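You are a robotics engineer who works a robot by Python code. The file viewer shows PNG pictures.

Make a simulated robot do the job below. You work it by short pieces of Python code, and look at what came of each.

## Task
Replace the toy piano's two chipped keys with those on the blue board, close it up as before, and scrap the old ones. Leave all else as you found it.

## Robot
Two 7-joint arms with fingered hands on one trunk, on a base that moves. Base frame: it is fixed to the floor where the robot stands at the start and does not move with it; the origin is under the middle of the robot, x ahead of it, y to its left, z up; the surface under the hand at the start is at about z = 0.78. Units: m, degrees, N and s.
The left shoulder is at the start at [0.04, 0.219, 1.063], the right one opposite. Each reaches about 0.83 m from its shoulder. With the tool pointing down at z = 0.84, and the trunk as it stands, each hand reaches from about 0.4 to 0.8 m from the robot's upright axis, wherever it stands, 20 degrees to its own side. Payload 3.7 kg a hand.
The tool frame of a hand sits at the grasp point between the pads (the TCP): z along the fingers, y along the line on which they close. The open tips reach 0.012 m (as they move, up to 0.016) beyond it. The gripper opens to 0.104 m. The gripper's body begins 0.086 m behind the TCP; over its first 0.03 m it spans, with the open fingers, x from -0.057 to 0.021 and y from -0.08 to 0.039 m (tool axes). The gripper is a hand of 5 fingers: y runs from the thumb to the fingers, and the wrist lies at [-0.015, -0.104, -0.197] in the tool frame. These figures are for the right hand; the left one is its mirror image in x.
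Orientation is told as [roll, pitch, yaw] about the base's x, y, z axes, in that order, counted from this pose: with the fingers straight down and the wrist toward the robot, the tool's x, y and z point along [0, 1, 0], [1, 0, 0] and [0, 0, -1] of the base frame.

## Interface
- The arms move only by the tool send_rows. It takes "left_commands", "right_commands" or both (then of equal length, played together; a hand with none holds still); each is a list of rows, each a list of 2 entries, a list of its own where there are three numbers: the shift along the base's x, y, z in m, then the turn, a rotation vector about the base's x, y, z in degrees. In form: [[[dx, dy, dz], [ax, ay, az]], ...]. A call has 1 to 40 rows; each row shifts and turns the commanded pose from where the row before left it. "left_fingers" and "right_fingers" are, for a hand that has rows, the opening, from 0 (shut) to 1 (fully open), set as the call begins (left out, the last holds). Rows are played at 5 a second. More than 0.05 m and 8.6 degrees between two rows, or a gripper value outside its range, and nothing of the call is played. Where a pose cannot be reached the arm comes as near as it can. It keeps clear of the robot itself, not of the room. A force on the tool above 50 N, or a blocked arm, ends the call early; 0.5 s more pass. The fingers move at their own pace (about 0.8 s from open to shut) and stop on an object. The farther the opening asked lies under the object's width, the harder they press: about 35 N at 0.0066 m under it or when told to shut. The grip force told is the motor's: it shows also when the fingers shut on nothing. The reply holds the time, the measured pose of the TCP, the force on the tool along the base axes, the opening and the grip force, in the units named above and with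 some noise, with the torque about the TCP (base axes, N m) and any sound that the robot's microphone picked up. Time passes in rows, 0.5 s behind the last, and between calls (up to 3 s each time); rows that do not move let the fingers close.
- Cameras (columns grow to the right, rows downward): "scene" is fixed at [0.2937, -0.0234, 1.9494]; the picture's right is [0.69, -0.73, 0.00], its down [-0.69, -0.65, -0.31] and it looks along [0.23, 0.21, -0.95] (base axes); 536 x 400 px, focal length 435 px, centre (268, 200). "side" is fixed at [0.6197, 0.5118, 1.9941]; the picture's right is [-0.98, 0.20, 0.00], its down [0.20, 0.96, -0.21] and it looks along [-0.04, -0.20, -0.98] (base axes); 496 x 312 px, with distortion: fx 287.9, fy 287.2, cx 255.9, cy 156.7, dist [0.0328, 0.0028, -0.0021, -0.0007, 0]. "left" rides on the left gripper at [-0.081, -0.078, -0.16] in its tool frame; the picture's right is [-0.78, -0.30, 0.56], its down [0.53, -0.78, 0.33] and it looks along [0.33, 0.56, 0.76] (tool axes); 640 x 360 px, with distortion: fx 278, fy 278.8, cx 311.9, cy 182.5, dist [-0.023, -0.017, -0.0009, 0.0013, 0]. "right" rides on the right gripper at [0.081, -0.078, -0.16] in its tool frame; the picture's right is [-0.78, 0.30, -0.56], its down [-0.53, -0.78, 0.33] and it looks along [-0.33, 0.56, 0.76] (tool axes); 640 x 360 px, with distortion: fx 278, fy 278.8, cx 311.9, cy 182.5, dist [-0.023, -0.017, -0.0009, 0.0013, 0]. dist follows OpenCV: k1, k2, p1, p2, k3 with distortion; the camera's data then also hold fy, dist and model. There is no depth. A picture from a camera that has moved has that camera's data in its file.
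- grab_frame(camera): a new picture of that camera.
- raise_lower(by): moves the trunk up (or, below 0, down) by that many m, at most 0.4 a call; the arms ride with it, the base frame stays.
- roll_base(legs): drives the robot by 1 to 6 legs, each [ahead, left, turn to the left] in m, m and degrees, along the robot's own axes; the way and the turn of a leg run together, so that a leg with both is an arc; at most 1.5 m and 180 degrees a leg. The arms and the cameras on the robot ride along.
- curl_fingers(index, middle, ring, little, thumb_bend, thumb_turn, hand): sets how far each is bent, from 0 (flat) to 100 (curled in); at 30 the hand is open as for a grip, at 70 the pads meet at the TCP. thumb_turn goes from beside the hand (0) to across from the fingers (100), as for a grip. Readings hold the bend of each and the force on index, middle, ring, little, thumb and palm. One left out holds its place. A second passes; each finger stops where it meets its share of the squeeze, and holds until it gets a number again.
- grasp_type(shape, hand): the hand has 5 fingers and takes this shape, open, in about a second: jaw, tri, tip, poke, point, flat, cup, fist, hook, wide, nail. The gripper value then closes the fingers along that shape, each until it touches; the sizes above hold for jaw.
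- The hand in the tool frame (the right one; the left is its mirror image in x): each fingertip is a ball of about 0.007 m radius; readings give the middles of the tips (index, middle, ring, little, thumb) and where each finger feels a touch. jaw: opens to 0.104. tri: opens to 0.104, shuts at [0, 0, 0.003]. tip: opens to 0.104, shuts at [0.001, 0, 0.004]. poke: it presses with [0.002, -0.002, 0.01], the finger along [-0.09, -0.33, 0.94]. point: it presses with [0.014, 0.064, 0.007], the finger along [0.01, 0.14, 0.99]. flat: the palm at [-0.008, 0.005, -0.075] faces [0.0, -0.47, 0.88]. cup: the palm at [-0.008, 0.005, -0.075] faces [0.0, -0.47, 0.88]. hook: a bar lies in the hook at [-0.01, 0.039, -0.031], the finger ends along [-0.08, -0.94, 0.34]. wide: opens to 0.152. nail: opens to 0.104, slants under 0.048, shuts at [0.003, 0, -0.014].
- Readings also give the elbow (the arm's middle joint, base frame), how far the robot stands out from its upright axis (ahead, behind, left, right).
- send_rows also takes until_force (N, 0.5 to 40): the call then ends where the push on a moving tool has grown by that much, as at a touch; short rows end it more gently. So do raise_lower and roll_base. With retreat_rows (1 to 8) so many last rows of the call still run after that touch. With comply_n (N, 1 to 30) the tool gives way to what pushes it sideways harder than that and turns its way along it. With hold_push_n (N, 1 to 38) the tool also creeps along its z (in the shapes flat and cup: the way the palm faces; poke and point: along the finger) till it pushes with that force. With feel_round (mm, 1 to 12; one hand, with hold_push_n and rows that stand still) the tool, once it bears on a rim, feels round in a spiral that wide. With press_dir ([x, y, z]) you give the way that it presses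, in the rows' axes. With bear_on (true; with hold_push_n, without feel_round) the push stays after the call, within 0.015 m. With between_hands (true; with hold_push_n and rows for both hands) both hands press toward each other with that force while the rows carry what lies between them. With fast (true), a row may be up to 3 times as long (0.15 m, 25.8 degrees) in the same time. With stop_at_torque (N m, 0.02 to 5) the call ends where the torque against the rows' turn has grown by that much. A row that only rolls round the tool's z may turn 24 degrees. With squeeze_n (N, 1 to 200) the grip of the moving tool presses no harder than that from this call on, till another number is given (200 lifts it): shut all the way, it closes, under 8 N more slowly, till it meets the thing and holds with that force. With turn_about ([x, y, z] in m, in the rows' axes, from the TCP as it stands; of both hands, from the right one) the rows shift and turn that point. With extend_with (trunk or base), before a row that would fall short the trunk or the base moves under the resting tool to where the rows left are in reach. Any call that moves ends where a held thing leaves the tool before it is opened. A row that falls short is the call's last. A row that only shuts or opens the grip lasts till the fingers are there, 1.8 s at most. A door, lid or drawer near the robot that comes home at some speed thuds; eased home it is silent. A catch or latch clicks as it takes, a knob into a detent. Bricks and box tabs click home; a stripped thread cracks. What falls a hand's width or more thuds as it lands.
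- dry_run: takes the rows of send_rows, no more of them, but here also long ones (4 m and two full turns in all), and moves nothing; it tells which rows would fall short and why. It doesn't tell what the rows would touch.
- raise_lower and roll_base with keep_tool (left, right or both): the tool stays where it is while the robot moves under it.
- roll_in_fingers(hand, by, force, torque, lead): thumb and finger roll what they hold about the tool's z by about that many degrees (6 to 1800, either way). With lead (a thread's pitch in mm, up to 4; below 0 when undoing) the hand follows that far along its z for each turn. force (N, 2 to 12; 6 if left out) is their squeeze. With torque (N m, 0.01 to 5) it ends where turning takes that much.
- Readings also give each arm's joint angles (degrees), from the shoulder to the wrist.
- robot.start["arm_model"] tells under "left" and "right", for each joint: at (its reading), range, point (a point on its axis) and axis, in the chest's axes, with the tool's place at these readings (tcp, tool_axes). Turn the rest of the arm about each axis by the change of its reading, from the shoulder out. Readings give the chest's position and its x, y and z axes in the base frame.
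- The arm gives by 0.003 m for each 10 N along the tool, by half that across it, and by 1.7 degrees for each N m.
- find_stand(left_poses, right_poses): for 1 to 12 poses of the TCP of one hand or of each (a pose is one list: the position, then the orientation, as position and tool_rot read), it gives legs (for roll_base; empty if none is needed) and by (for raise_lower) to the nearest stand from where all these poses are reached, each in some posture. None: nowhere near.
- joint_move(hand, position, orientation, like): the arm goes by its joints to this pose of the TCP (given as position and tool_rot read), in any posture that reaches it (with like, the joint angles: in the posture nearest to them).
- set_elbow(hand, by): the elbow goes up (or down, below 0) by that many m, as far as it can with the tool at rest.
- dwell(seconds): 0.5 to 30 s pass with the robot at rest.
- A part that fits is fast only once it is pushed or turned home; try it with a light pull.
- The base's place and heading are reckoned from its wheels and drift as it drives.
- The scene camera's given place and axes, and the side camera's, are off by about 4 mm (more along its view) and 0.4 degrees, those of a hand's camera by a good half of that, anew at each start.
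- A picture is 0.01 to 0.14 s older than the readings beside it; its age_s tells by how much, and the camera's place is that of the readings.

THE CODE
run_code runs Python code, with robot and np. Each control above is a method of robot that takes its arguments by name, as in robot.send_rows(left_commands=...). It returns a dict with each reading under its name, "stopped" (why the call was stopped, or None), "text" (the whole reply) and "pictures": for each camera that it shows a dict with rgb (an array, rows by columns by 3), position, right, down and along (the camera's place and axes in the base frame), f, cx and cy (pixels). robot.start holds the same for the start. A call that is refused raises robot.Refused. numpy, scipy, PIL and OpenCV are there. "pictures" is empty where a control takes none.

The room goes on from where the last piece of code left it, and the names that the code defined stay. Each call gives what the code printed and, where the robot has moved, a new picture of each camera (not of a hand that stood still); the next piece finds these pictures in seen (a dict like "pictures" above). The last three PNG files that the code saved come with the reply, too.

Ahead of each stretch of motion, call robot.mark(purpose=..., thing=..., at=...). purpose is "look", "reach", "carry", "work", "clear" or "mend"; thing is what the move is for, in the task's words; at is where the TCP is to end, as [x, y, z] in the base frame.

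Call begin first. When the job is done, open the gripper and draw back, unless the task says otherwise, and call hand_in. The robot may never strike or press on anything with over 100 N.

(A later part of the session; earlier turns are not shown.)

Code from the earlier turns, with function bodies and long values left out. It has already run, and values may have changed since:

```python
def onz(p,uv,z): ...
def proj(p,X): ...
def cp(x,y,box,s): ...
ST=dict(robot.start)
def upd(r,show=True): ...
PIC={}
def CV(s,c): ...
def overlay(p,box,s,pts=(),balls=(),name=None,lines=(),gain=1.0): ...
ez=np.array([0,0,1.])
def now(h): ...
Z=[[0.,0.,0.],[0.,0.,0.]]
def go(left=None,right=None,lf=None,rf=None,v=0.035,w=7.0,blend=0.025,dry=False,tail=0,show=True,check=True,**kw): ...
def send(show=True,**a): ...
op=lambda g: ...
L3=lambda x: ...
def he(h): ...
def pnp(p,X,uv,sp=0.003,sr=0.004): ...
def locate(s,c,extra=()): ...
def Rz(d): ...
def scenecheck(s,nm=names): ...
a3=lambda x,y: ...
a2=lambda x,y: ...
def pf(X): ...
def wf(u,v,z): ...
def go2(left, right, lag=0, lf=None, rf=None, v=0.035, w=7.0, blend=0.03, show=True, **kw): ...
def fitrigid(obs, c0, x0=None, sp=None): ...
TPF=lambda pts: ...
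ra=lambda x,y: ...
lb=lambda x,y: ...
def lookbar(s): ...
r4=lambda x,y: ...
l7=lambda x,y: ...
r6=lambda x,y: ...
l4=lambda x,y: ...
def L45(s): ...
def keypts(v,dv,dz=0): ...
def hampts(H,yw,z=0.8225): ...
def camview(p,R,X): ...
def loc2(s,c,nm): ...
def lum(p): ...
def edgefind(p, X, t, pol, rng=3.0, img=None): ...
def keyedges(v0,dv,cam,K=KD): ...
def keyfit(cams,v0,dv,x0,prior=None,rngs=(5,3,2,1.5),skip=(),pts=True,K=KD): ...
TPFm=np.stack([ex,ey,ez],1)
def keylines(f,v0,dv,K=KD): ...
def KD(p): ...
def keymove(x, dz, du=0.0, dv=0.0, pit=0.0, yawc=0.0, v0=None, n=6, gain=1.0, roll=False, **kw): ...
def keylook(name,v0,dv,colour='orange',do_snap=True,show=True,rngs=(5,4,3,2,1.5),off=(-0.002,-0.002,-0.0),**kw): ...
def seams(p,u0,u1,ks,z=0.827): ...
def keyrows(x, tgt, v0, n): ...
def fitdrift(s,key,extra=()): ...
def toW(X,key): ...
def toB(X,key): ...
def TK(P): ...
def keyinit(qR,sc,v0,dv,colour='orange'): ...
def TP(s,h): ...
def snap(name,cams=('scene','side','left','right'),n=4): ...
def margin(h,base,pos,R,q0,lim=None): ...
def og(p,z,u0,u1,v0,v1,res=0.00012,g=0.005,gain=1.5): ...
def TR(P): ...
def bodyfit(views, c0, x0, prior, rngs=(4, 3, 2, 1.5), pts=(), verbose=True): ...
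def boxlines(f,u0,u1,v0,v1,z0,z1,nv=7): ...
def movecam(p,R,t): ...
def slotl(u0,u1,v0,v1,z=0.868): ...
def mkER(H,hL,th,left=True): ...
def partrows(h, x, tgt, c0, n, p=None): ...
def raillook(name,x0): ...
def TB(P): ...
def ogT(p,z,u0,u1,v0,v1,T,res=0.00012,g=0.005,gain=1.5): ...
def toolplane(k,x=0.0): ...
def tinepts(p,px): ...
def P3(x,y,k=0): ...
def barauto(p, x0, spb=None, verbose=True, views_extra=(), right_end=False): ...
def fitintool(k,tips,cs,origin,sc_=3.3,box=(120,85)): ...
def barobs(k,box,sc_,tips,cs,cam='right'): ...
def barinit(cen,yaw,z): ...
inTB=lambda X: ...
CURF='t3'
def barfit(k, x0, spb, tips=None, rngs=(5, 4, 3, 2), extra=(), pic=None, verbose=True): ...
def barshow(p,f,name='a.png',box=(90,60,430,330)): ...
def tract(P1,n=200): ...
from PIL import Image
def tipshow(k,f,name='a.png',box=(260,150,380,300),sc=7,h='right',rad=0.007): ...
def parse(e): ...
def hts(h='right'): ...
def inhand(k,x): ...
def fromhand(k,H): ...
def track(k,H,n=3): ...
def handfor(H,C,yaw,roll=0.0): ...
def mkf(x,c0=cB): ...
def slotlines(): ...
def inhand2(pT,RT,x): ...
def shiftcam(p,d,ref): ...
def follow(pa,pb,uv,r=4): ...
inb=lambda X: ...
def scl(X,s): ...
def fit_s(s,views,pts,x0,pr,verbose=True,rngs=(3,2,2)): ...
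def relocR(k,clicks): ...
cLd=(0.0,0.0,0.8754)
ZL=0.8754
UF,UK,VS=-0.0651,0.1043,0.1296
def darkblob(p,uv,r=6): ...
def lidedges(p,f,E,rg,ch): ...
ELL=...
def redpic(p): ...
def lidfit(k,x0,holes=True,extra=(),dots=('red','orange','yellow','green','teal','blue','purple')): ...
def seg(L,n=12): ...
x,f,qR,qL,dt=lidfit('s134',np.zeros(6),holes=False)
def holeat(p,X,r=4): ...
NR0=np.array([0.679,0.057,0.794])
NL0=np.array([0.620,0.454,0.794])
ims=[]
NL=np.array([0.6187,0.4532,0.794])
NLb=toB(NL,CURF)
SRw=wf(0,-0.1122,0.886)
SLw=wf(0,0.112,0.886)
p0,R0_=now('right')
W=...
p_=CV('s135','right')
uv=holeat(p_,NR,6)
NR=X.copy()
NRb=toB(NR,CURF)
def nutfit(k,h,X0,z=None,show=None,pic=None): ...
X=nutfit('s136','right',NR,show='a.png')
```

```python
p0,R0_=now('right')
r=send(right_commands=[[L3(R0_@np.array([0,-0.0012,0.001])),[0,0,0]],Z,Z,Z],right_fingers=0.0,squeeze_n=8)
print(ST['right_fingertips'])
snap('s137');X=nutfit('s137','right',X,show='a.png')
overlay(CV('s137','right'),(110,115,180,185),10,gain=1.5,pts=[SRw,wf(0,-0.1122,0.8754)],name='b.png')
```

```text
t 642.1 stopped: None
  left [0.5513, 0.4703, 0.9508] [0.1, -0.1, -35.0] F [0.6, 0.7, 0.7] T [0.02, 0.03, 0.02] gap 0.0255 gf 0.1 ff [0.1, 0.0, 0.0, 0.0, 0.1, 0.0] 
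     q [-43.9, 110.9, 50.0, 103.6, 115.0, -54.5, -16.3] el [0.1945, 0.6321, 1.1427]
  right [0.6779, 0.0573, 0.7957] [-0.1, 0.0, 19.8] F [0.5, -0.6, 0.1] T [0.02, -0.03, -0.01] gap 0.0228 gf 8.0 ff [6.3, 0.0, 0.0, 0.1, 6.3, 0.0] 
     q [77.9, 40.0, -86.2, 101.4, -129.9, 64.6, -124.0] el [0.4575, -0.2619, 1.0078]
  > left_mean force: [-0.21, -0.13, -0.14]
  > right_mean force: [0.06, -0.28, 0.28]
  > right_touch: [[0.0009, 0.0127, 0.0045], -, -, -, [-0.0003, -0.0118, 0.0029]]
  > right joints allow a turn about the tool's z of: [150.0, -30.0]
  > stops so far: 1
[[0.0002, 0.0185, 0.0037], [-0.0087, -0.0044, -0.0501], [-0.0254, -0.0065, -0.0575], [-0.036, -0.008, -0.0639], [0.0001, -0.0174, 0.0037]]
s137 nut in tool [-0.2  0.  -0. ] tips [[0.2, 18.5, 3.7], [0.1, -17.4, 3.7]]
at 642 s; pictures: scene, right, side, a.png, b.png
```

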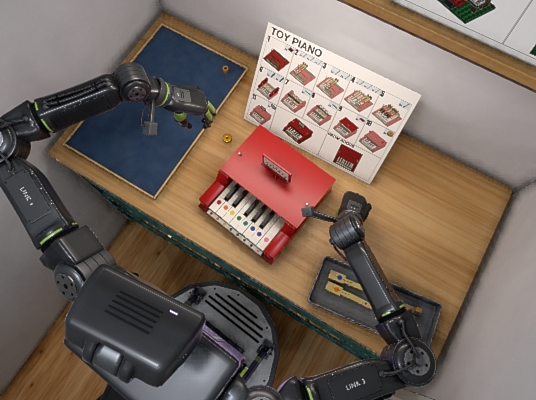

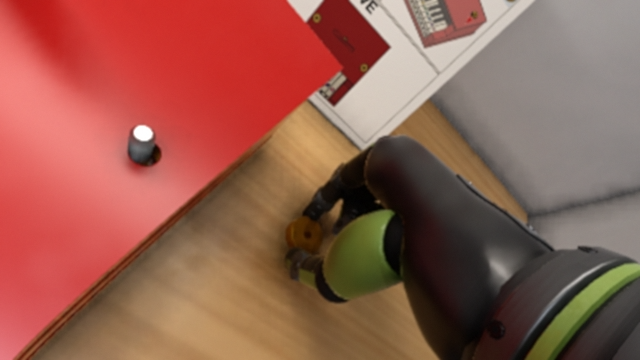

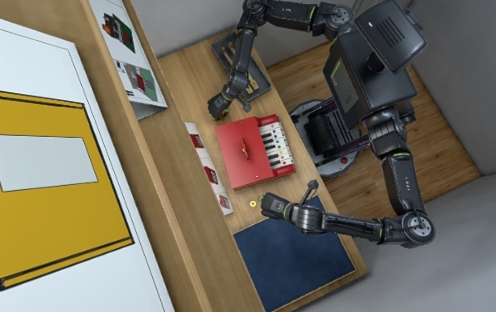

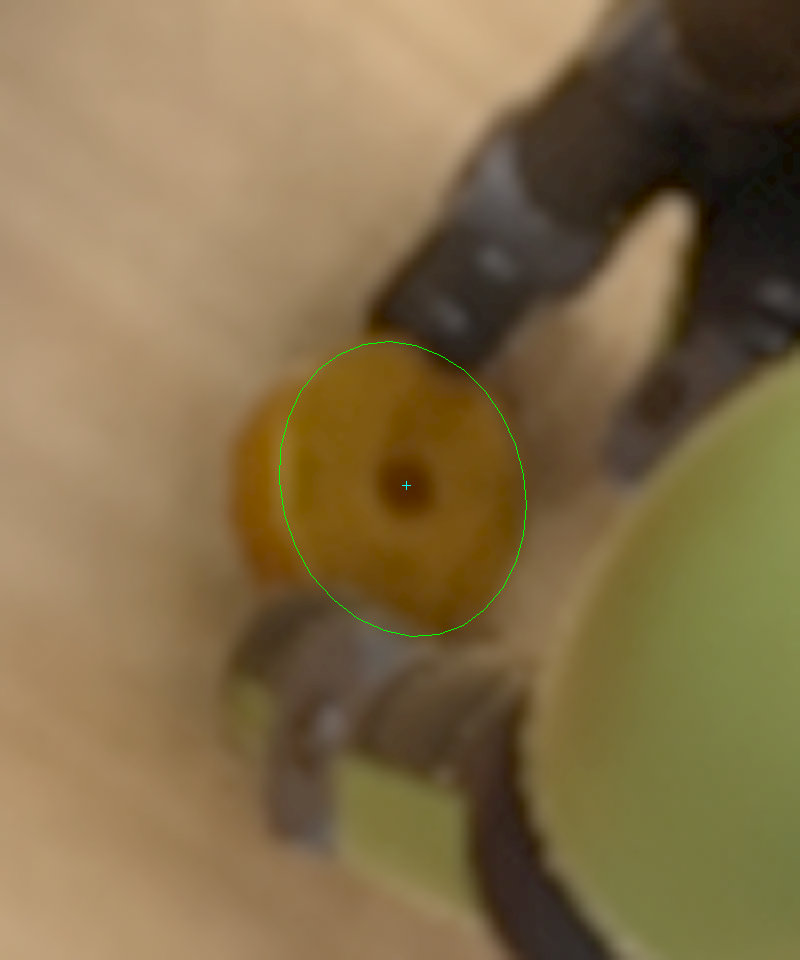

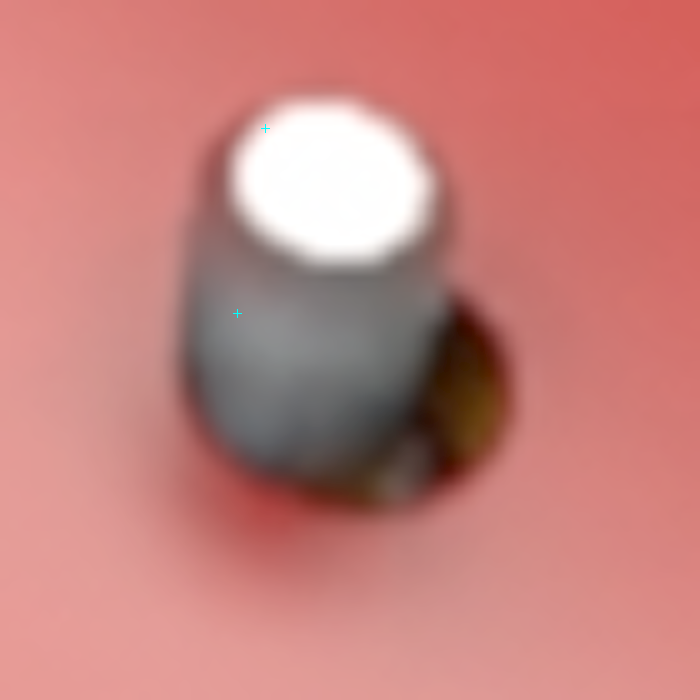

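```python
ESC=[((UF+0.005,VS,ZL),(UK-0.005,VS,ZL),10,None,'l'),((UK,0.12,ZL),(UK,0.06,ZL),6,None,'b1'),((UK,-0.06,ZL),(UK,-0.12,ZL),6,None,'b2'),((UF,0.09,ZL),(UF,-0.09,ZL),12,None,'f'),((UF+0.005,-VS,ZL),(UK-0.005,-VS,ZL),10,None,'r')]
prz=np.array([0.005,0.005,1e-5,1e-5,1e-5,0.03])
for k in ('s0','s135','s137'):
    print(k);bodyfit([(CV(k,'scene'),ESC),(CV(k,'side'),ESC)],cLd,np.zeros(6),(np.zeros(6),prz),rngs=(2,1.5))
qL,_=loc2('s137','left',['red','orange','yellow','green','teal','blue','purple'])
bodyfit([(qL,ELL)],cLd,np.zeros(6),(np.zeros(6),prz),rngs=(3,2,1.5))
A=np.hstack([overlay(CV(k,'scene'),(195,115,345,270),5) for k in('s0','s135')]);Image.fromarray(A).save('a.png')
overlay(qL,(360,110,405,150),16,gain=1.5,pts=[SLw,wf(0,0.112,ZL)],name='b.png')
```

```text
s0
{'l': (17, 0.03, 0.39), 'b1': (12, 0.18, 0.44), 'b2': (7, 0.05, 0.13), 'f': (23, -0.1, 0.34), 'r': (19, -0.01, 0.16)} []
shift mm [-0.43 -0.52  0.  ] roll,pitch,yaw [ 0.   -0.    0.12]  sd [0.22 0.24 0.01] [0.   0.   0.14]
s135
{'l': (16, 0.09, 0.12), 'b1': (12, 0.13, 0.38), 'b2': (8, 0.14, 0.2), 'f': (23, -0.09, 0.19), 'r': (16, -0.08, 0.35)} []
shift mm [ 0.39 -1.4   0.  ] roll,pitch,yaw [ 0.   -0.    0.04]  sd [0.21 0.25 0.01] [0.   0.   0.14]
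s137
{'l': (16, 0.09, 0.13), 'b1': (12, 0.13, 0.38), 'b2': (8, 0.13, 0.19), 'f': (23, -0.09, 0.19), 'r': (16, -0.05, 0.23)} []
shift mm [ 0.39 -1.37  0.  ] roll,pitch,yaw [ 0.   -0.    0.04]  sd [0.21 0.25 0.01] [0.   0.   0.14]
locate s137 left ['red', 'orange', 'yellow', 'green', 'teal', 'blue', 'purple', 'sh0', 'sh1', 'sh6', 'sh7'] [ 0.6 -0.5  1. ] [-0.14  0.1   0.06] rms 0.26
{'Lb': (8, -0.2, 0.24), 'Ll': (12, 0.02, 0.23), 'Lf': (10, 0.11, 0.35)} []
shift mm [ 1.47 -0.22 -0.  ] roll,pitch,yaw [-0.    0.   -0.01]  sd [0.18 0.13 0.01] [0.   0.   0.11]
at 642 s; pictures: a.png, b.png
```

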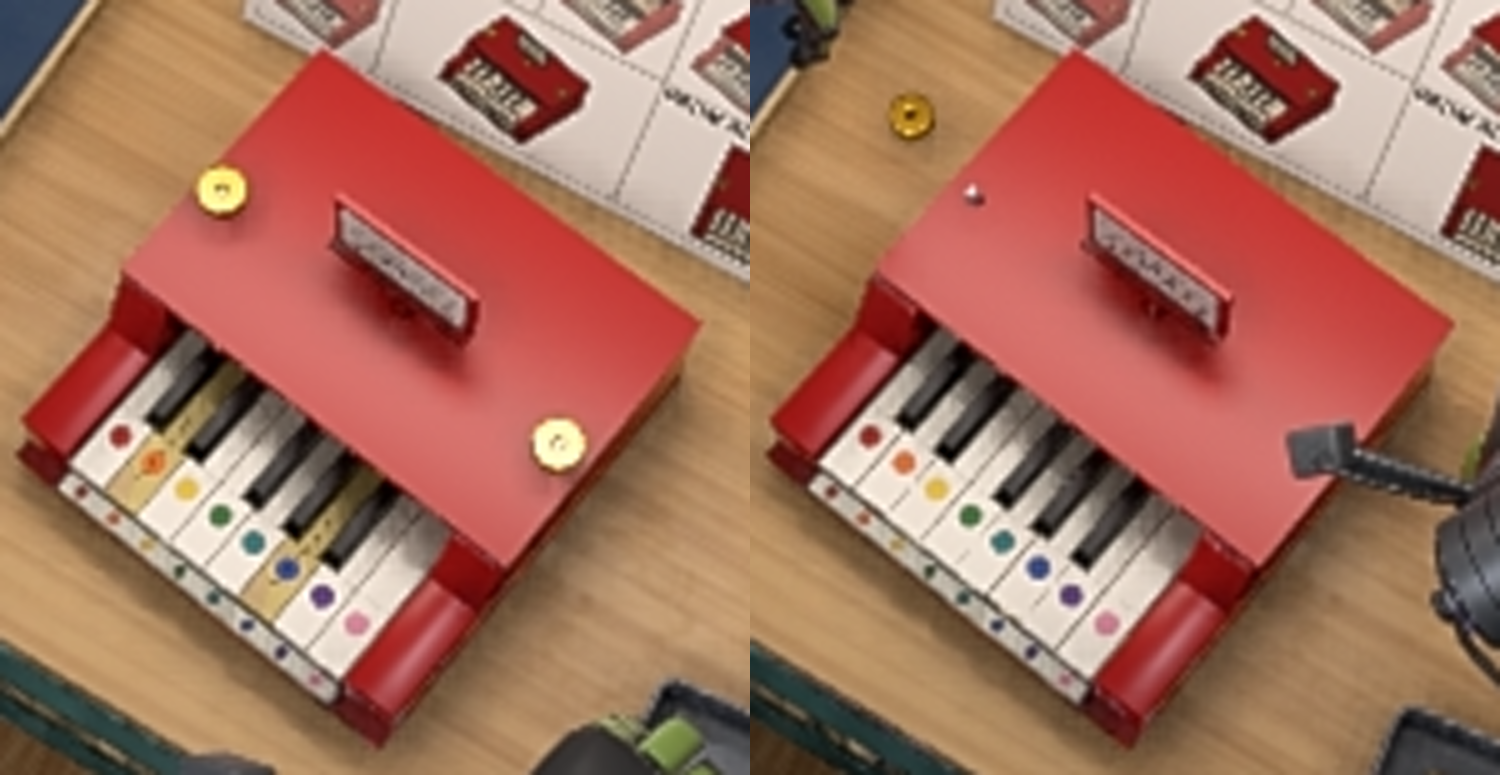

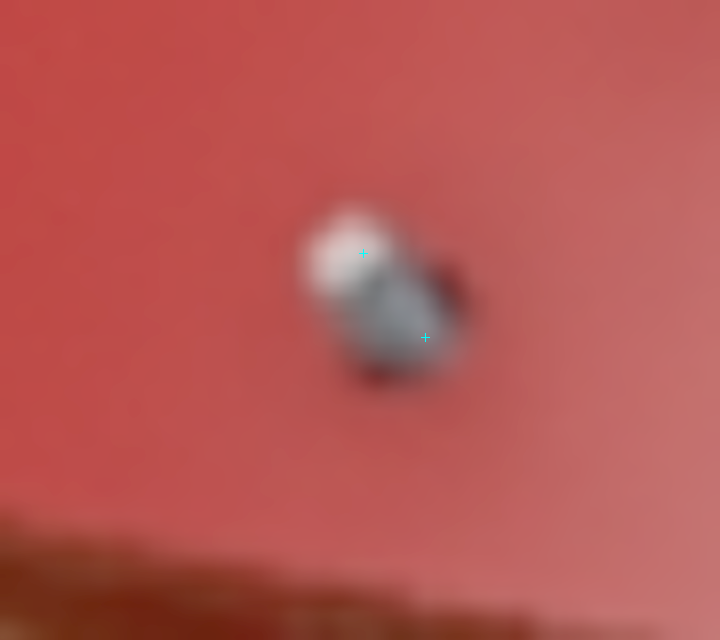

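```python
SRb=toB(SRw,CURF)
robot.mark(purpose='carry',thing='right thumb nut',at=L3(SRb+[0,0,0.009]))
r=go(right=[([0.675,0.058,0.895],[0,0,21]),([0.64,0.10,0.922],[0,0,23]),([SRb[0],SRb[1],0.918],[0,0,25])],v=0.03,blend=0.025,tail=1)
snap('s138');p_=CV('s138','right');pT,RT=TP('s138','right')
X=nutfit('s138','right',pT,show='a.png')
overlay(p_,(255,200,335,290),10,pts=[SRw,wf(0,-0.1122,ZL)],gain=1.6,name='b.png')
```

```text
t 644.5 stopped: None
  left [0.5512, 0.4705, 0.9508] [0.1, -0.1, -35.0] F [0.1, -0.1, -0.4] T [0.0, -0.01, 0.0] gap 0.0255 gf 0.2 ff [0.1, 0.1, 0.0, 0.0, 0.1, 0.0] 
     q [-43.8, 111.0, 50.0, 103.6, 115.0, -54.5, -16.2] el [0.1945, 0.6321, 1.1427]
  right [0.6029, 0.1351, 0.9166] [-0.1, 0.1, 25.2] F [-0.1, 0.5, -0.1] T [0.06, -0.01, 0.02] gap 0.0227 gf 8.4 ff [6.6, 0.0, 0.0, 0.0, 6.7, 0.0] 
     q [91.3, 30.8, -80.5, 111.6, -118.1, 81.9, -117.0] el [0.4845, -0.2117, 1.0671]
  > right_touch: [[0.0004, 0.0133, 0.0043], -, -, -, [-0.0002, -0.0117, 0.0031]]
  > right joints allow a turn about the tool's z of: [320.0, -40.0]
  > stops so far: 1
s138 nut in tool [-1.4  6.6 -0. ] tips [[0.2, 18.5, 3.7], [0.2, -17.4, 1.8]]
at 644 s; pictures: scene, right, side, a.png, b.png
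```

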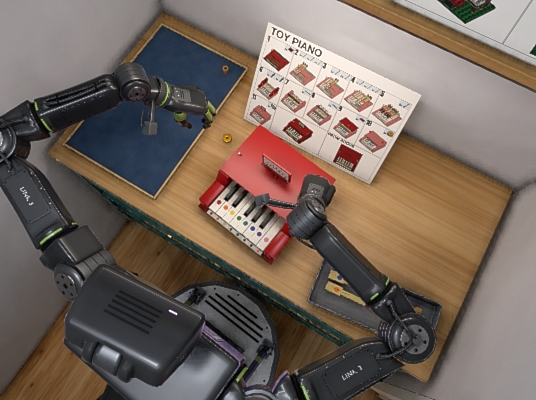

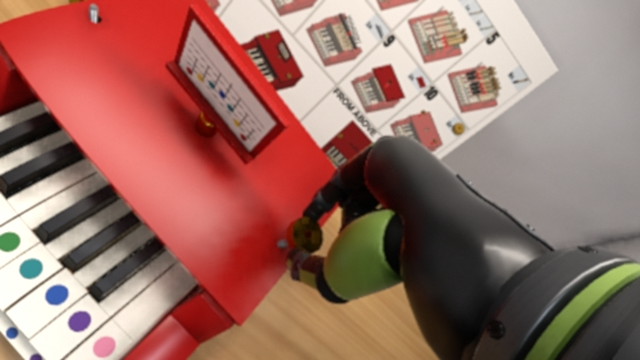

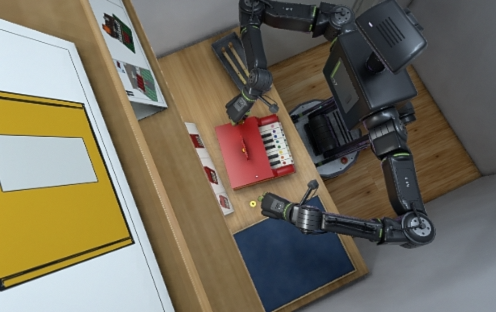

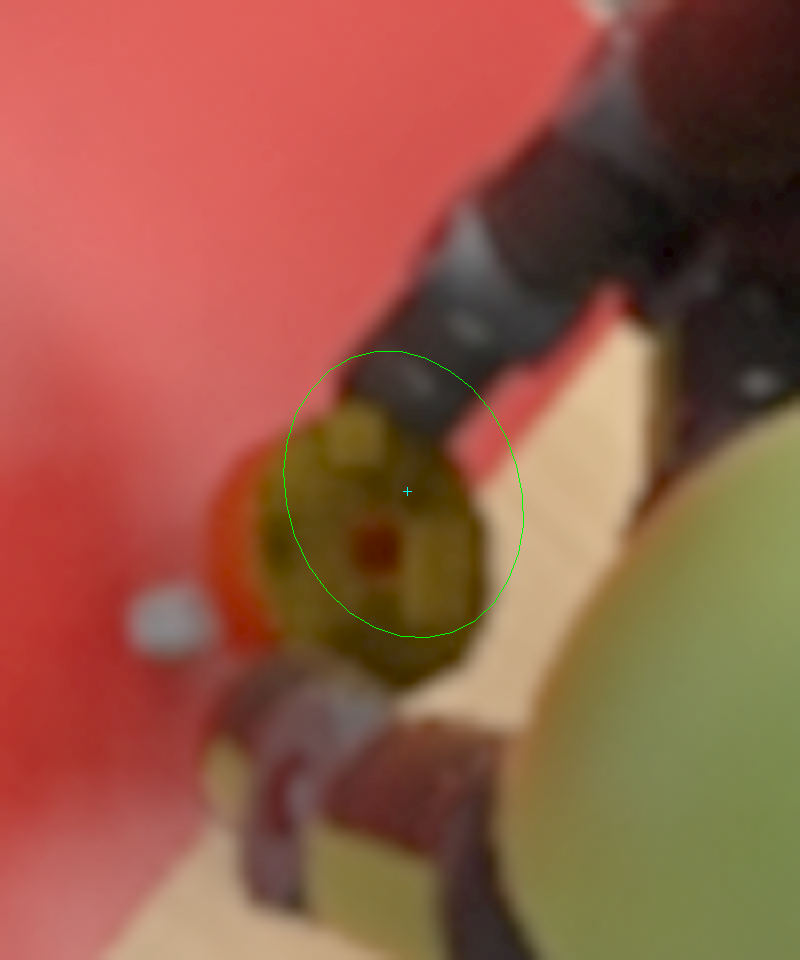

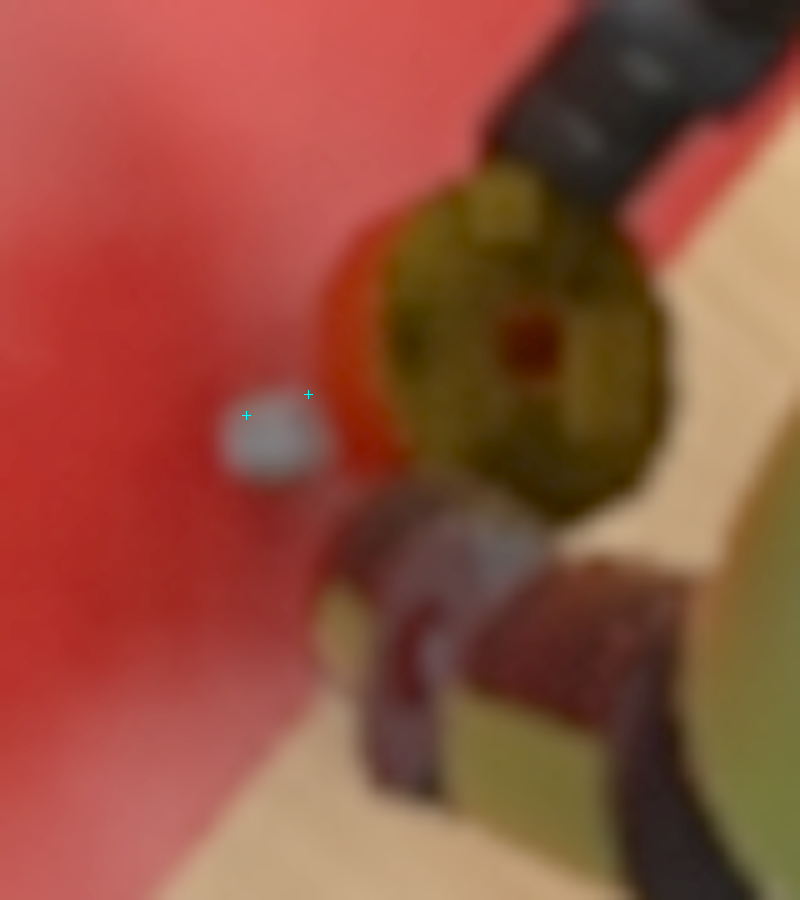

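```python
qR,dt=loc2('s138','right',['green','teal','blue','purple','pink'])
bb=(255,200)
uvS=cp(275,437,bb,10);uvN=cp(530,347,bb,10)
for z_ in (0.886,0.881,0.8754): print(z_,(pf(onz(qR,uvS,z_))*1e3).round(1))
zN=pT[2]+dt[2]
print('nut',(pf(onz(qR,uvN,zN))*1e3).round(1),'in tool',(RT.T@(onz(p_,uvN,pT[2])-pT)*1e3).round(1))
# the stud as seen in earlier pictures
for k in ('s135','s136','s137'):
    q,_=loc2(k,'right',[]);im=q['rgb'].astype(float).min(2);uv0=proj(q,SRw)[0].astype(int);S=im[uv0[1]-22:uv0[1]+22,uv0[0]-22:uv0[0]+22];yy,xx=np.nonzero(S>235);uv=uv0-22+[xx.mean(),yy.mean()]
    print(k,(pf(onz(q,uv,0.886))*1e3).round(1),(pf(onz(CV(k,'right'),uv,0.886))*1e3).round(1))
overlay(qR,(255,200,335,290),10,pts=[SRw,wf(0,-0.1122,ZL)],lines=[[wf(0.003*np.cos(t),-0.1122+0.003*np.sin(t),z_) for t in np.linspace(0,6.3,20)] for z_ in(0.886,ZL)],gain=1.6,name='b.png')
overlay(qR,(70,0,130,40),12,pts=[SLw,wf(0,0.112,ZL)],gain=1.3,name='a.png')
```

```text
locate s138 right ['teal', 'blue', 'purple', 'pink', 'sh3', 'sh4', 'sh7', 'sh8'] [ 0.2  1.6 -0.6] [ 0.02 -0.11  0.07] rms 0.43
0.886 [  -4.6 -110.8  886. ]
0.881 [  -2.  -112.1  881. ]
0.8754 [   0.8 -113.5  875.4]
nut [  -1.2 -112.2  917.6] in tool [-0.3  0.1 -0. ]
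locate s135 right ['sh9', 'sh12'] [ 1.3  2.7 -1.6] [0.1  0.03 0.  ] rms 0.13
s135 [   1.6 -112.2  886. ] [   0.4 -114.4  886. ]
Traceback (most recent call last):
  File "code82", line 5, in loc2
    q,d,e=pnp(CV(s,c),[XP[x[2]] for x in o],[x[3] for x in o],sp=0.0015,sr=0.002)
          ~~~^^^^^^^^^^^^^^^^^^^^^^^^^^^^^^^^^^^^^^^^^^^^^^^^^^^^^^^^^^^^^^^^^^^^
  File "code25", line 9, in pnp
    r=least_squares(lambda d:np.r_[((proj(mk(d),X)-uv)/0.2).ravel(),d[:3]/sp,d[3:]/sr],np.zeros(6),x_scale=0.001,loss='soft_l1',f_scale=2)
  File "code25", line 9, in <lambda>
    r=least_squares(lambda d:np.r_[((proj(mk(d),X)-uv)/0.2).ravel(),d[:3]/sp,d[3:]/sr],np.zeros(6),x_scale=0.001,loss='soft_l1',f_scale=2)
                                     ~~~~^^^^^^^^^
  File "code3", line 21, in proj
    Xc=(X-np.array(p['position']))@RC(p).T
        ~^~~~~~~~~~~~~~~~~~~~~~~~
ValueError: operands could not be broadcast together with shapes (1,0) (3,)
at 644 s; pictures: none, as the robot has not moved
```

```python
overlay(qR,(262,215,322,275),14,pts=[SRw,wf(0,-0.1122,ZL)],lines=[[wf(0.003*np.cos(t),-0.1122+0.003*np.sin(t),z_) for t in np.linspace(0,6.3,20)] for z_ in(0.886,ZL)],gain=2.0,name='b.png')
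overlay(qR,(262,215,322,275),14,gain=2.0,name='c.png')
overlay(qR,(70,0,130,40),12,pts=[SLw,wf(0,0.112,ZL)],gain=1.3,name='a.png')
```

```text
at 644 s; pictures: b.png, c.png, a.png
```

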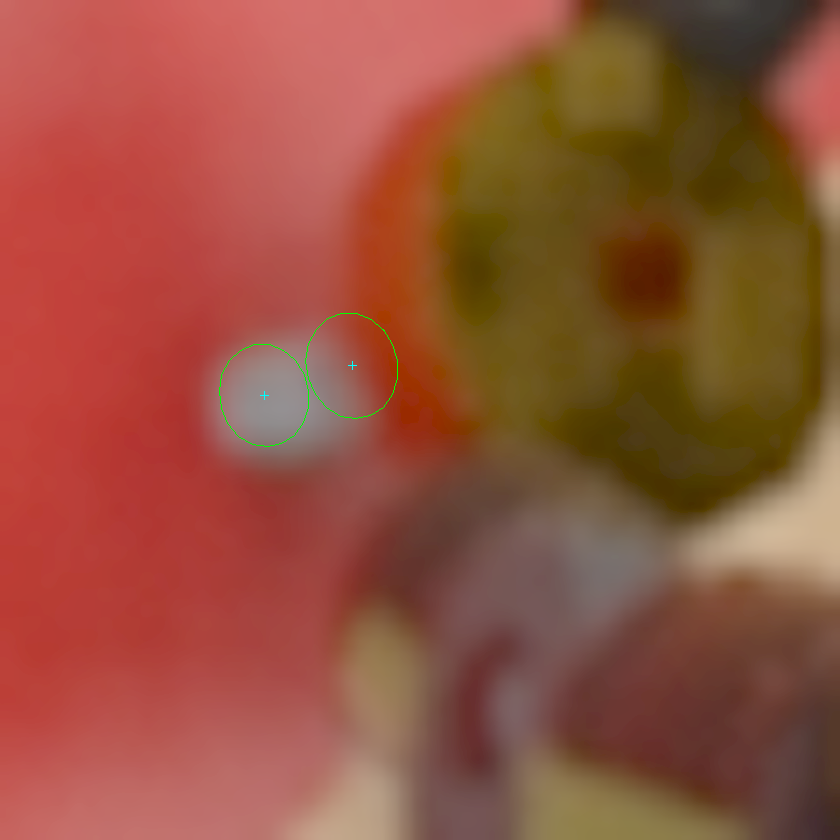

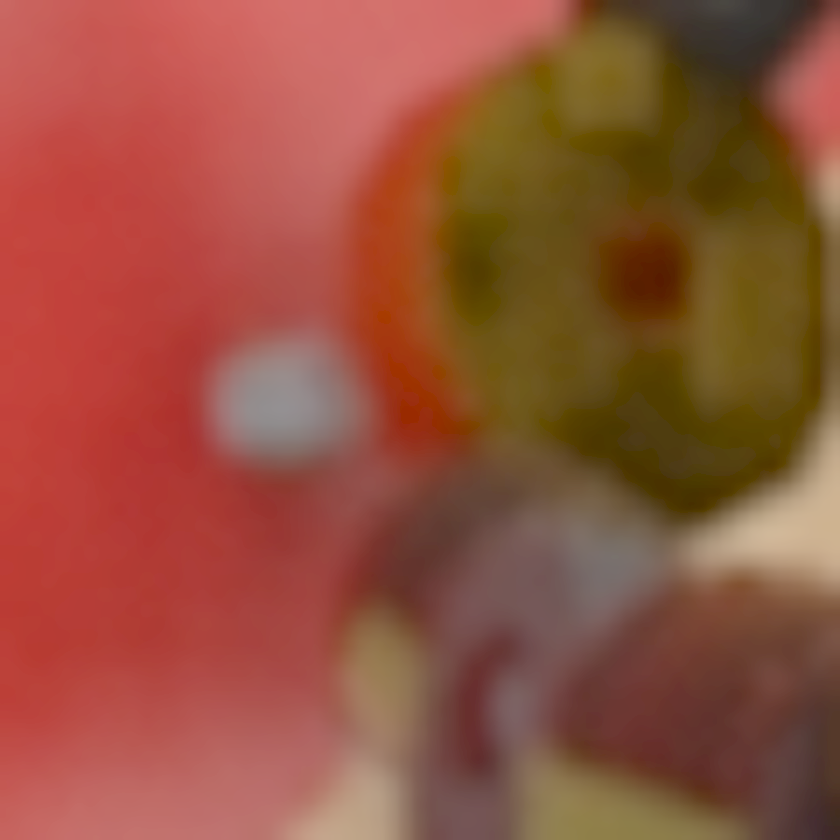

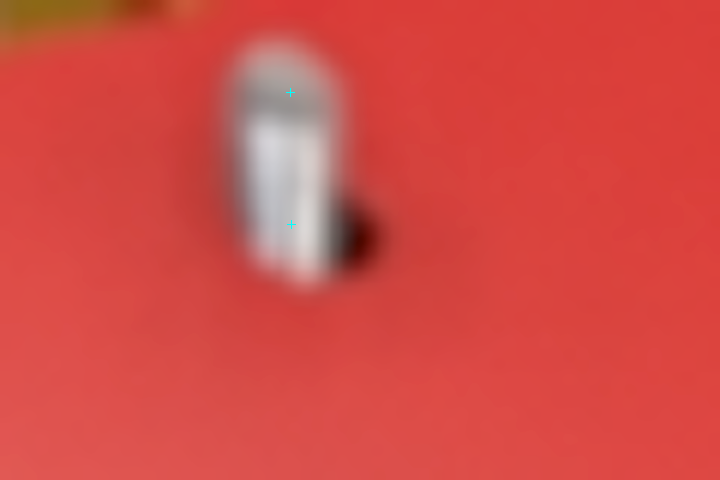

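```python
d=TPFm@np.array([0.0008,0,0])
rows=[[L3(d*0.5+ez*-0.004),[0,0,0]],[L3(d*0.5+ez*-0.005),[0,0,0]],[[0,0,-0.004],[0,0,0]],[[0,0,-0.003],[0,0,0]]]+[[[0,0,-0.0015],[0,0,0]]]*8
r=send(right_commands=rows,until_force=2.5)
snap('s139');qR,dt=loc2('s139','right',['green','teal','blue','purple','pink']);pT,RT=TP('s139','right');print((pf(pT+dt)*1e3).round(1))
overlay(qR,(262,200,332,275),12,pts=[SRw,wf(0,-0.1122,ZL)],gain=2.0,name='b.png')
```

```text
t 647.4 stopped: stopped in row 12 (right hand): the force on the tool changed by as much as was asked; the commanded pose now lies on the row's line, as far along as the tool got
  left [0.5513, 0.4703, 0.9507] [0.1, -0.1, -35.0] F [-0.8, 0.2, 0.2] T [-0.02, -0.03, -0.03] gap 0.0255 gf 0.0 ff [0.0, 0.1, 0.0, 0.0, 0.1, 0.0] 
     q [-43.9, 110.9, 50.0, 103.5, 115.0, -54.5, -16.3] el [0.1945, 0.6321, 1.1427]
  right [0.6033, 0.137, 0.8938] [-0.1, 0.1, 25.2] F [0.8, -2.1, -0.6] T [0.01, 0.0, 0.03] gap 0.0234 gf 8.5 ff [6.2, 0.1, 0.1, 0.0, 6.6, 0.0] 
     q [88.8, 31.0, -82.3, 112.1, -121.4, 80.1, -116.0] el [0.4852, -0.2115, 1.0542]
  > right_touch: [[0.0004, 0.0128, 0.004], -, -, -, [-0.0008, -0.0126, 0.0019]]
  > right joints allow a turn about the tool's z of: [320.0, -40.0]
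  > stops so far: 1
  > stopped in row 12 (right hand): the force on the tool changed by as much as was asked; the commanded pose now lies on the row's line, as far along as the tool got
locate s139 right ['teal', 'blue', 'purple', 'sh4', 'sh8', 'sh9'] [-0.5  1.1  0.2] [0.02 0.02 0.15] rms 0.52
[  -0.8 -111.5  893.2]
at 647 s; pictures: scene, right, side, b.png
```

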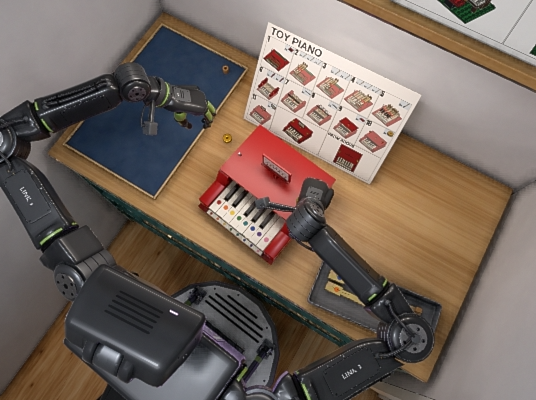

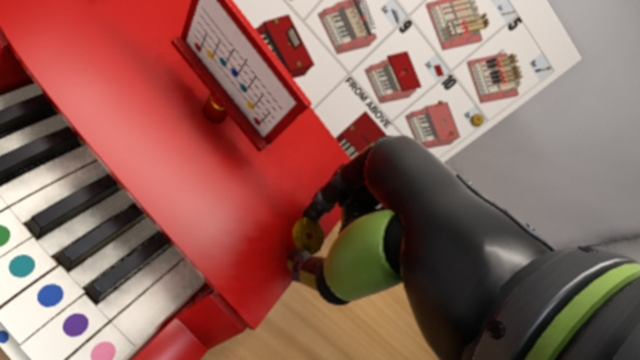

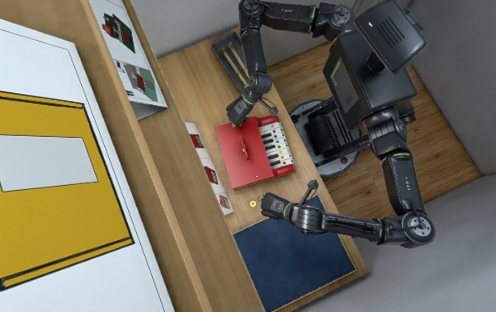

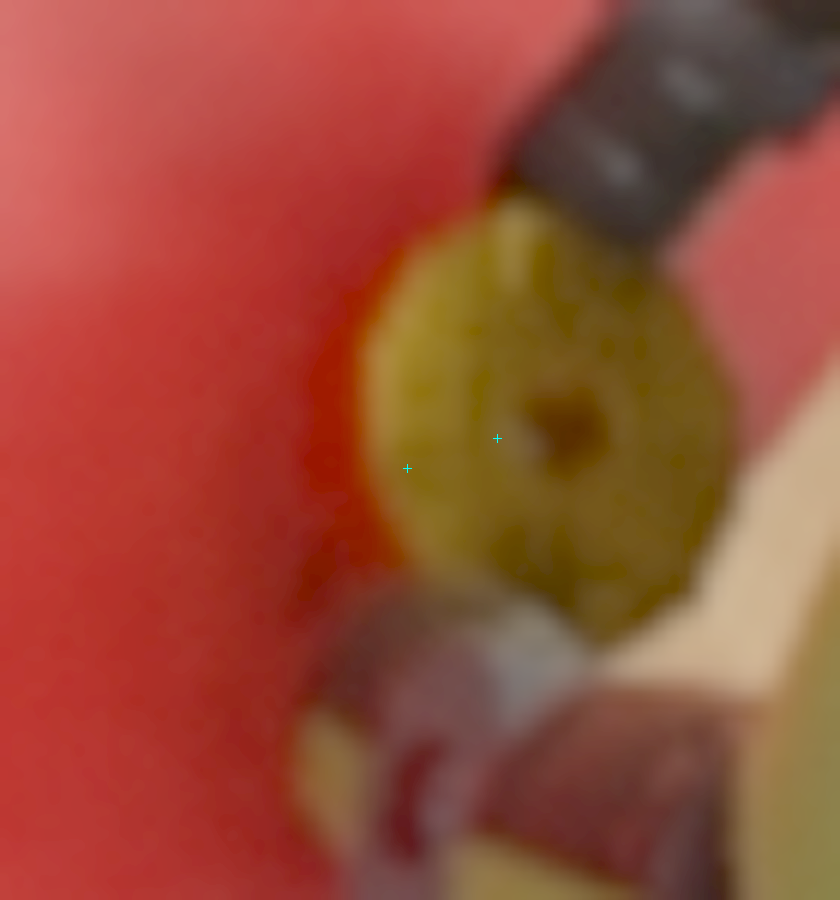

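```python
robot.mark(purpose='work',thing='right thumb nut',at=L3(SRb+[0,0,0.0035]))
r=send(right_commands=[[[0.0002,-0.0007,0],[0,0,0]],Z,Z,Z],hold_push_n=2)
r=upd(robot.roll_in_fingers(hand='right',by=360,force=8,torque=0.08,lead=0.9),True)
snap('s140');qR,dt=loc2('s140','right',['green','teal','blue','purple','pink']);pT,RT=TP('s140','right');print((pf(pT+dt)*1e3).round(1))
overlay(qR,(262,200,332,275),12,pts=[SRw,wf(0,-0.1122,0.8894),wf(0,-0.1122,0.8935)],gain=2.0,name='b.png')
```

```text
t 648.4 stopped: None
  left [0.5512, 0.4702, 0.951] [0.1, -0.1, -35.0] F [-0.8, 0.6, -0.4] T [0.0, 0.03, 0.0] gap 0.0255 gf 0.1 ff [0.1, 0.1, 0.0, 0.0, 0.1, 0.0] 
     q [-43.9, 110.9, 50.0, 103.5, 115.0, -54.5, -16.3] el [0.1945, 0.6321, 1.1427]
  right [0.6032, 0.1371, 0.8934] [-0.1, 0.0, 25.2] F [1.8, -3.4, 1.7] T [0.0, 0.0, 0.01] gap 0.0242 gf 8.3 ff [6.6, 0.0, 0.0, 0.1, 6.8, 0.0] 
     q [88.7, 30.9, -82.3, 112.1, -121.5, 80.1, -115.9] el [0.4833, -0.2127, 1.057]
  > left_mean force: [-0.12, 0.31, -0.16]
  > right_mean force: [1.2, -2.88, 1.43]
  > right_touch: [[-0.0001, 0.0126, 0.0031], -, -, -, [-0.0015, -0.0127, 0.0018]]
  > right joints allow a turn about the tool's z of: [320.0, -40.0]
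  > stops so far: 1
t 668.9 stopped: None
  left [0.5511, 0.4705, 0.9508] [0.1, -0.1, -35.0] F [0.0, 0.0, 0.4] T [-0.01, -0.01, -0.03] gap 0.0255 gf 0.1 ff [0.0, 0.0, 0.1, 0.0, 0.1, 0.0] 
     q [-43.8, 110.9, 50.0, 103.6, 115.0, -54.5, -16.2] el [0.1945, 0.6321, 1.1427]
  right [0.6032, 0.1362, 0.8904] [0.0, 0.1, 25.3] F [-0.6, 0.6, 0.8] T [0.03, 0.0, 0.0] gap 0.0296 gf 0.1 ff [0.1, 0.2, 0.0, 0.0, 0.1, 0.0] 
     q [88.5, 30.9, -82.4, 112.1, -121.6, 79.9, -115.9] el [0.4854, -0.2115, 1.0545]
  > stops so far: 1
  > fingers rolled: 364.0
  > strokes: 10
locate s140 right ['teal', 'blue', 'purple', 'sh4', 'sh8', 'sh9'] [-0.1  1.9 -1.1] [0.05 0.02 0.15] rms 0.55
[  -1.  -110.5  891. ]
at 669 s; pictures: scene, right, side, b.png
```

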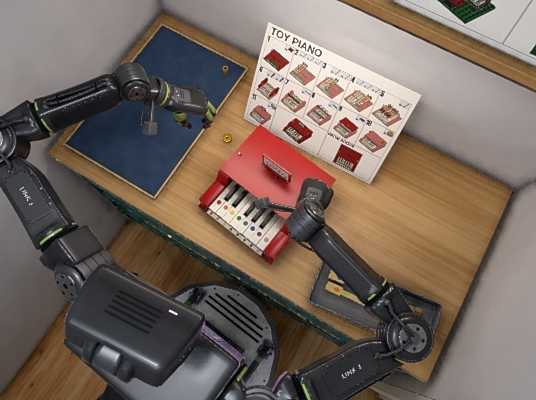

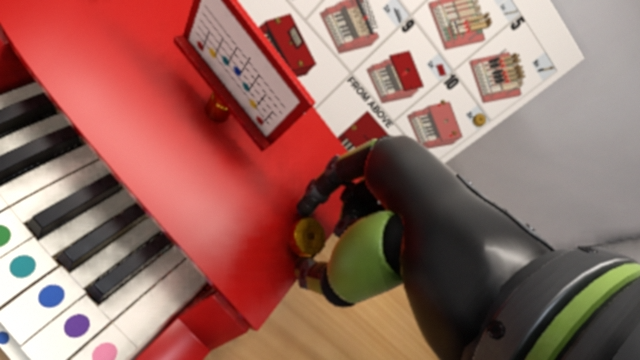

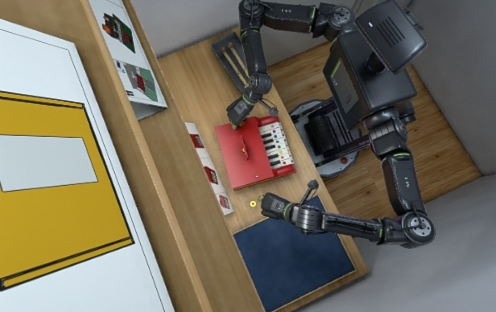

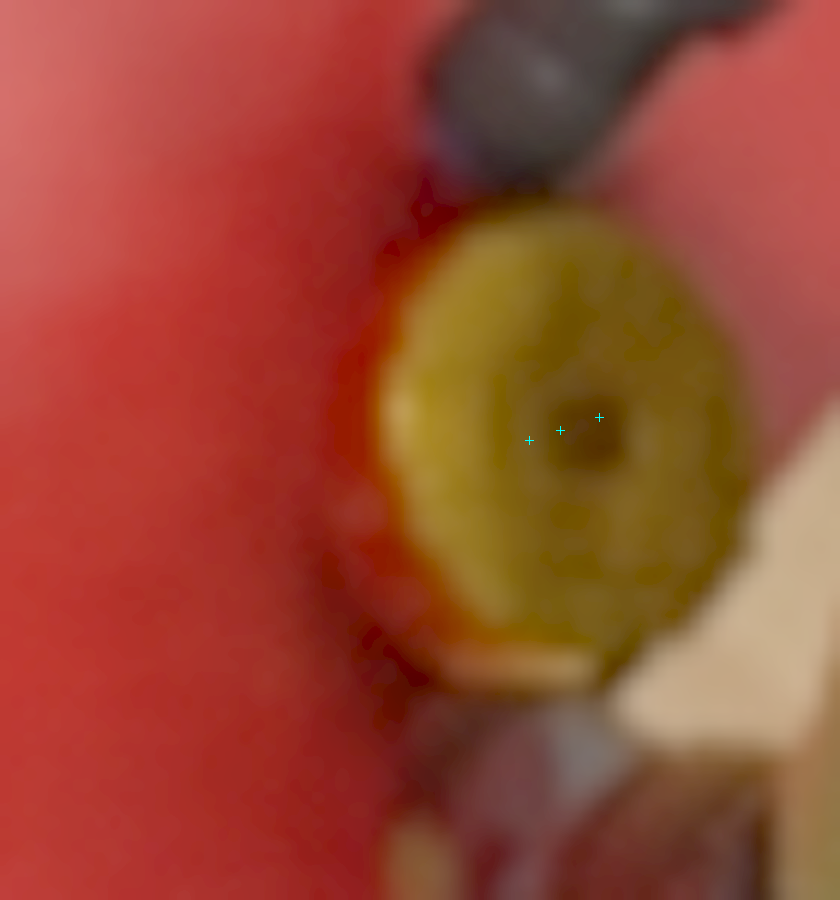

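```python
def nutz(k,h,S,q=None):
    pass
d=TPFm@np.array([0.0005,-0.0016,0.0004])
r=send(right_commands=[[L3(d),[0,0,0]]],show=False)
r=upd(robot.roll_in_fingers(hand='right',by=1080,force=8,torque=0.08,lead=0.9),True)
snap('s141');qR,dt=loc2('s141','right',['green','teal','blue','purple','pink']);pT,RT=TP('s141','right');print((pf(pT+dt)*1e3).round(1))
overlay(qR,(262,200,332,275),12,pts=[SRw,wf(0,-0.1122,0.8894),wf(0,-0.1122,0.8935)],gain=2.0,name='b.png')
```

```text
t 707.9 stopped: the twist at the wrist rose to the torque asked for
  left [0.5512, 0.4705, 0.9508] [0.1, -0.2, -35.0] F [-0.1, 0.2, -0.8] T [-0.02, 0.02, 0.01] gap 0.0255 gf 0.1 ff [0.1, 0.1, 0.0, 0.0, 0.0, 0.1] 
     q [-43.9, 110.9, 50.0, 103.6, 115.0, -54.5, -16.2] el [0.1945, 0.6321, 1.1427]
  right [0.6036, 0.1342, 0.8898] [-0.1, 0.1, 25.3] F [-0.4, 1.0, 0.0] T [-0.01, -0.03, 0.0] gap 0.0265 gf 0.1 ff [0.0, 0.1, 0.0, 0.0, 0.0, 0.0] 
     q [88.4, 31.2, -82.5, 112.2, -121.7, 79.7, -116.0] el [0.4857, -0.2167, 1.0521]
  > left_mean force: [0.08, 0.15, 0.05]
  > right_mean force: [0.87, 0.37, 0.34]
  > stops so far: 1
  > fingers rolled: 804.0
  > strokes: 18
locate s141 right ['teal', 'blue', 'purple', 'sh4', 'sh8', 'sh9'] [-1.1  0.4 -0.1] [-0.01  0.04  0.04] rms 0.55
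[  -0.5 -112.4  889.7]
at 708 s; pictures: scene, right, side, b.png
```

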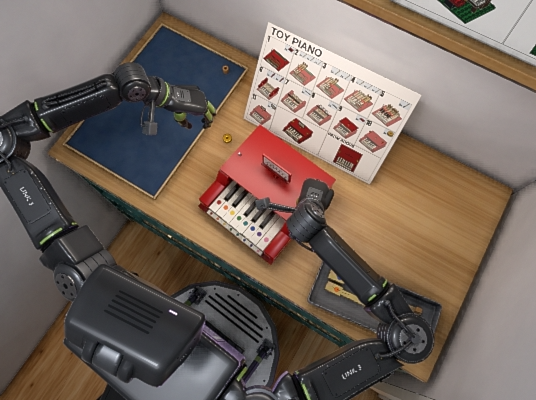

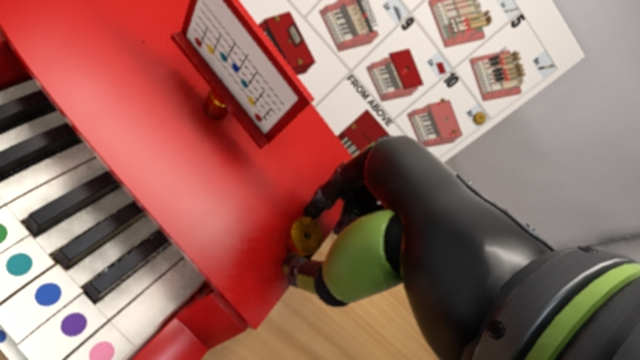

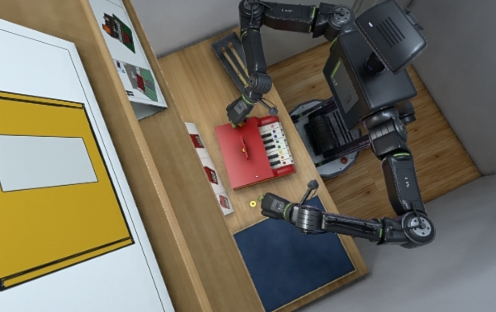

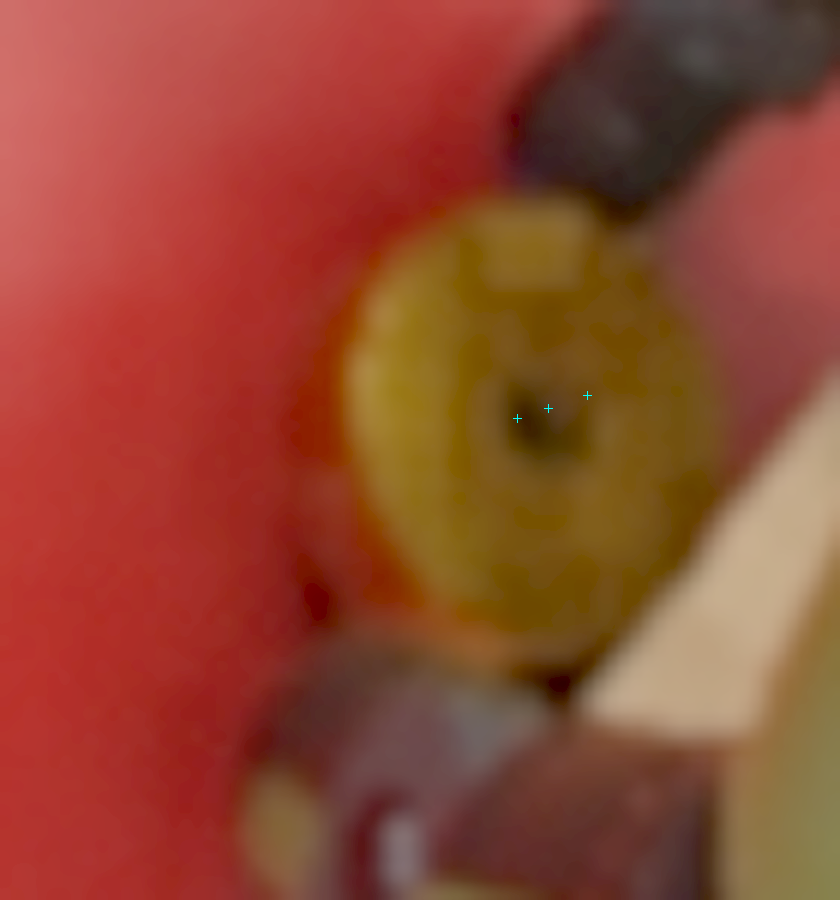

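```python
r=upd(robot.roll_in_fingers(hand='right',by=150,force=12,torque=0.25,lead=1.0),True)
print(r['text'][-600:])
snap('s142');qR,dt=loc2('s142','right',['green','teal','blue','purple','pink']);pT,RT=TP('s142','right');print((pf(pT+dt)*1e3).round(1))
overlay(qR,(262,200,332,275),12,pts=[SRw,wf(0,-0.1122,0.8894),wf(0,-0.1122,0.8935)],gain=2.0,name='b.png')
```

```text
t 733.0 stopped: the twist at the wrist rose to the torque asked for
  left [0.5512, 0.4704, 0.9509] [0.1, -0.2, -35.0] F [-0.4, 0.0, -0.9] T [-0.03, -0.02, 0.01] gap 0.0255 gf 0.0 ff [0.0, 0.1, 0.0, 0.1, 0.0, 0.1] 
     q [-43.8, 111.0, 50.0, 103.6, 114.9, -54.5, -16.2] el [0.1945, 0.6321, 1.1427]
  right [0.6044, 0.1348, 0.8881] [0.3, -0.2, -17.2] F [1.0, 0.9, -0.8] T [0.02, 0.01, 0.03] gap 0.0339 gf 0.0 ff [0.2, 0.1, 0.0, 0.0, 0.1, 0.1] 
     q [90.1, 18.0, -85.1, 105.3, -124.7, 106.5, -75.0] el [0.5002, -0.1422, 1.06]
  > left_mean force: [0.07, 0.04, 0.08]
  > right_mean force: [-0.13, -0.17, 0.54]
  > stops so far: 1
  > fingers rolled: 114.0
  > strokes: 4
43, 0.0038], [-0.0096, -0.0041, -0.0477], [-0.025, -0.0073, -0.0551], [-0.0359, -0.0078, -0.0622], [0.0004, -0.0257, 0.0033]]
right_joint angles: [90.1, 18.0, -85.1, 105.3, -124.7, 106.5, -75.0]
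right_elbow: [0.5002, -0.1422, 1.06]
trunk travel left (down, up): [-0.296, 0.175]
robot x, y, heading: [0.1188, 0.1093, 7.1]
stands out: [0.534, 0.4, 0.584, 0.352]
chest position: [0.1205, 0.111, 1.0578]
chest axes: [[0.9922, 0.1247, -0.0016], [-0.1247, 0.9922, -0.0016], [0.0014, 0.0018, 1.0]]
stops so far: 1
fingers rolled: 114.0
strokes: 4
stopped: the twist at the wrist rose to the torque asked for
locate s142 right ['sh12'] [ 0.1  2.6 -0.8] [0.05 0.01 0.05] rms 0.03
[   1.3 -111.7  888.6]
at 733 s; pictures: scene, right, side, b.png
```

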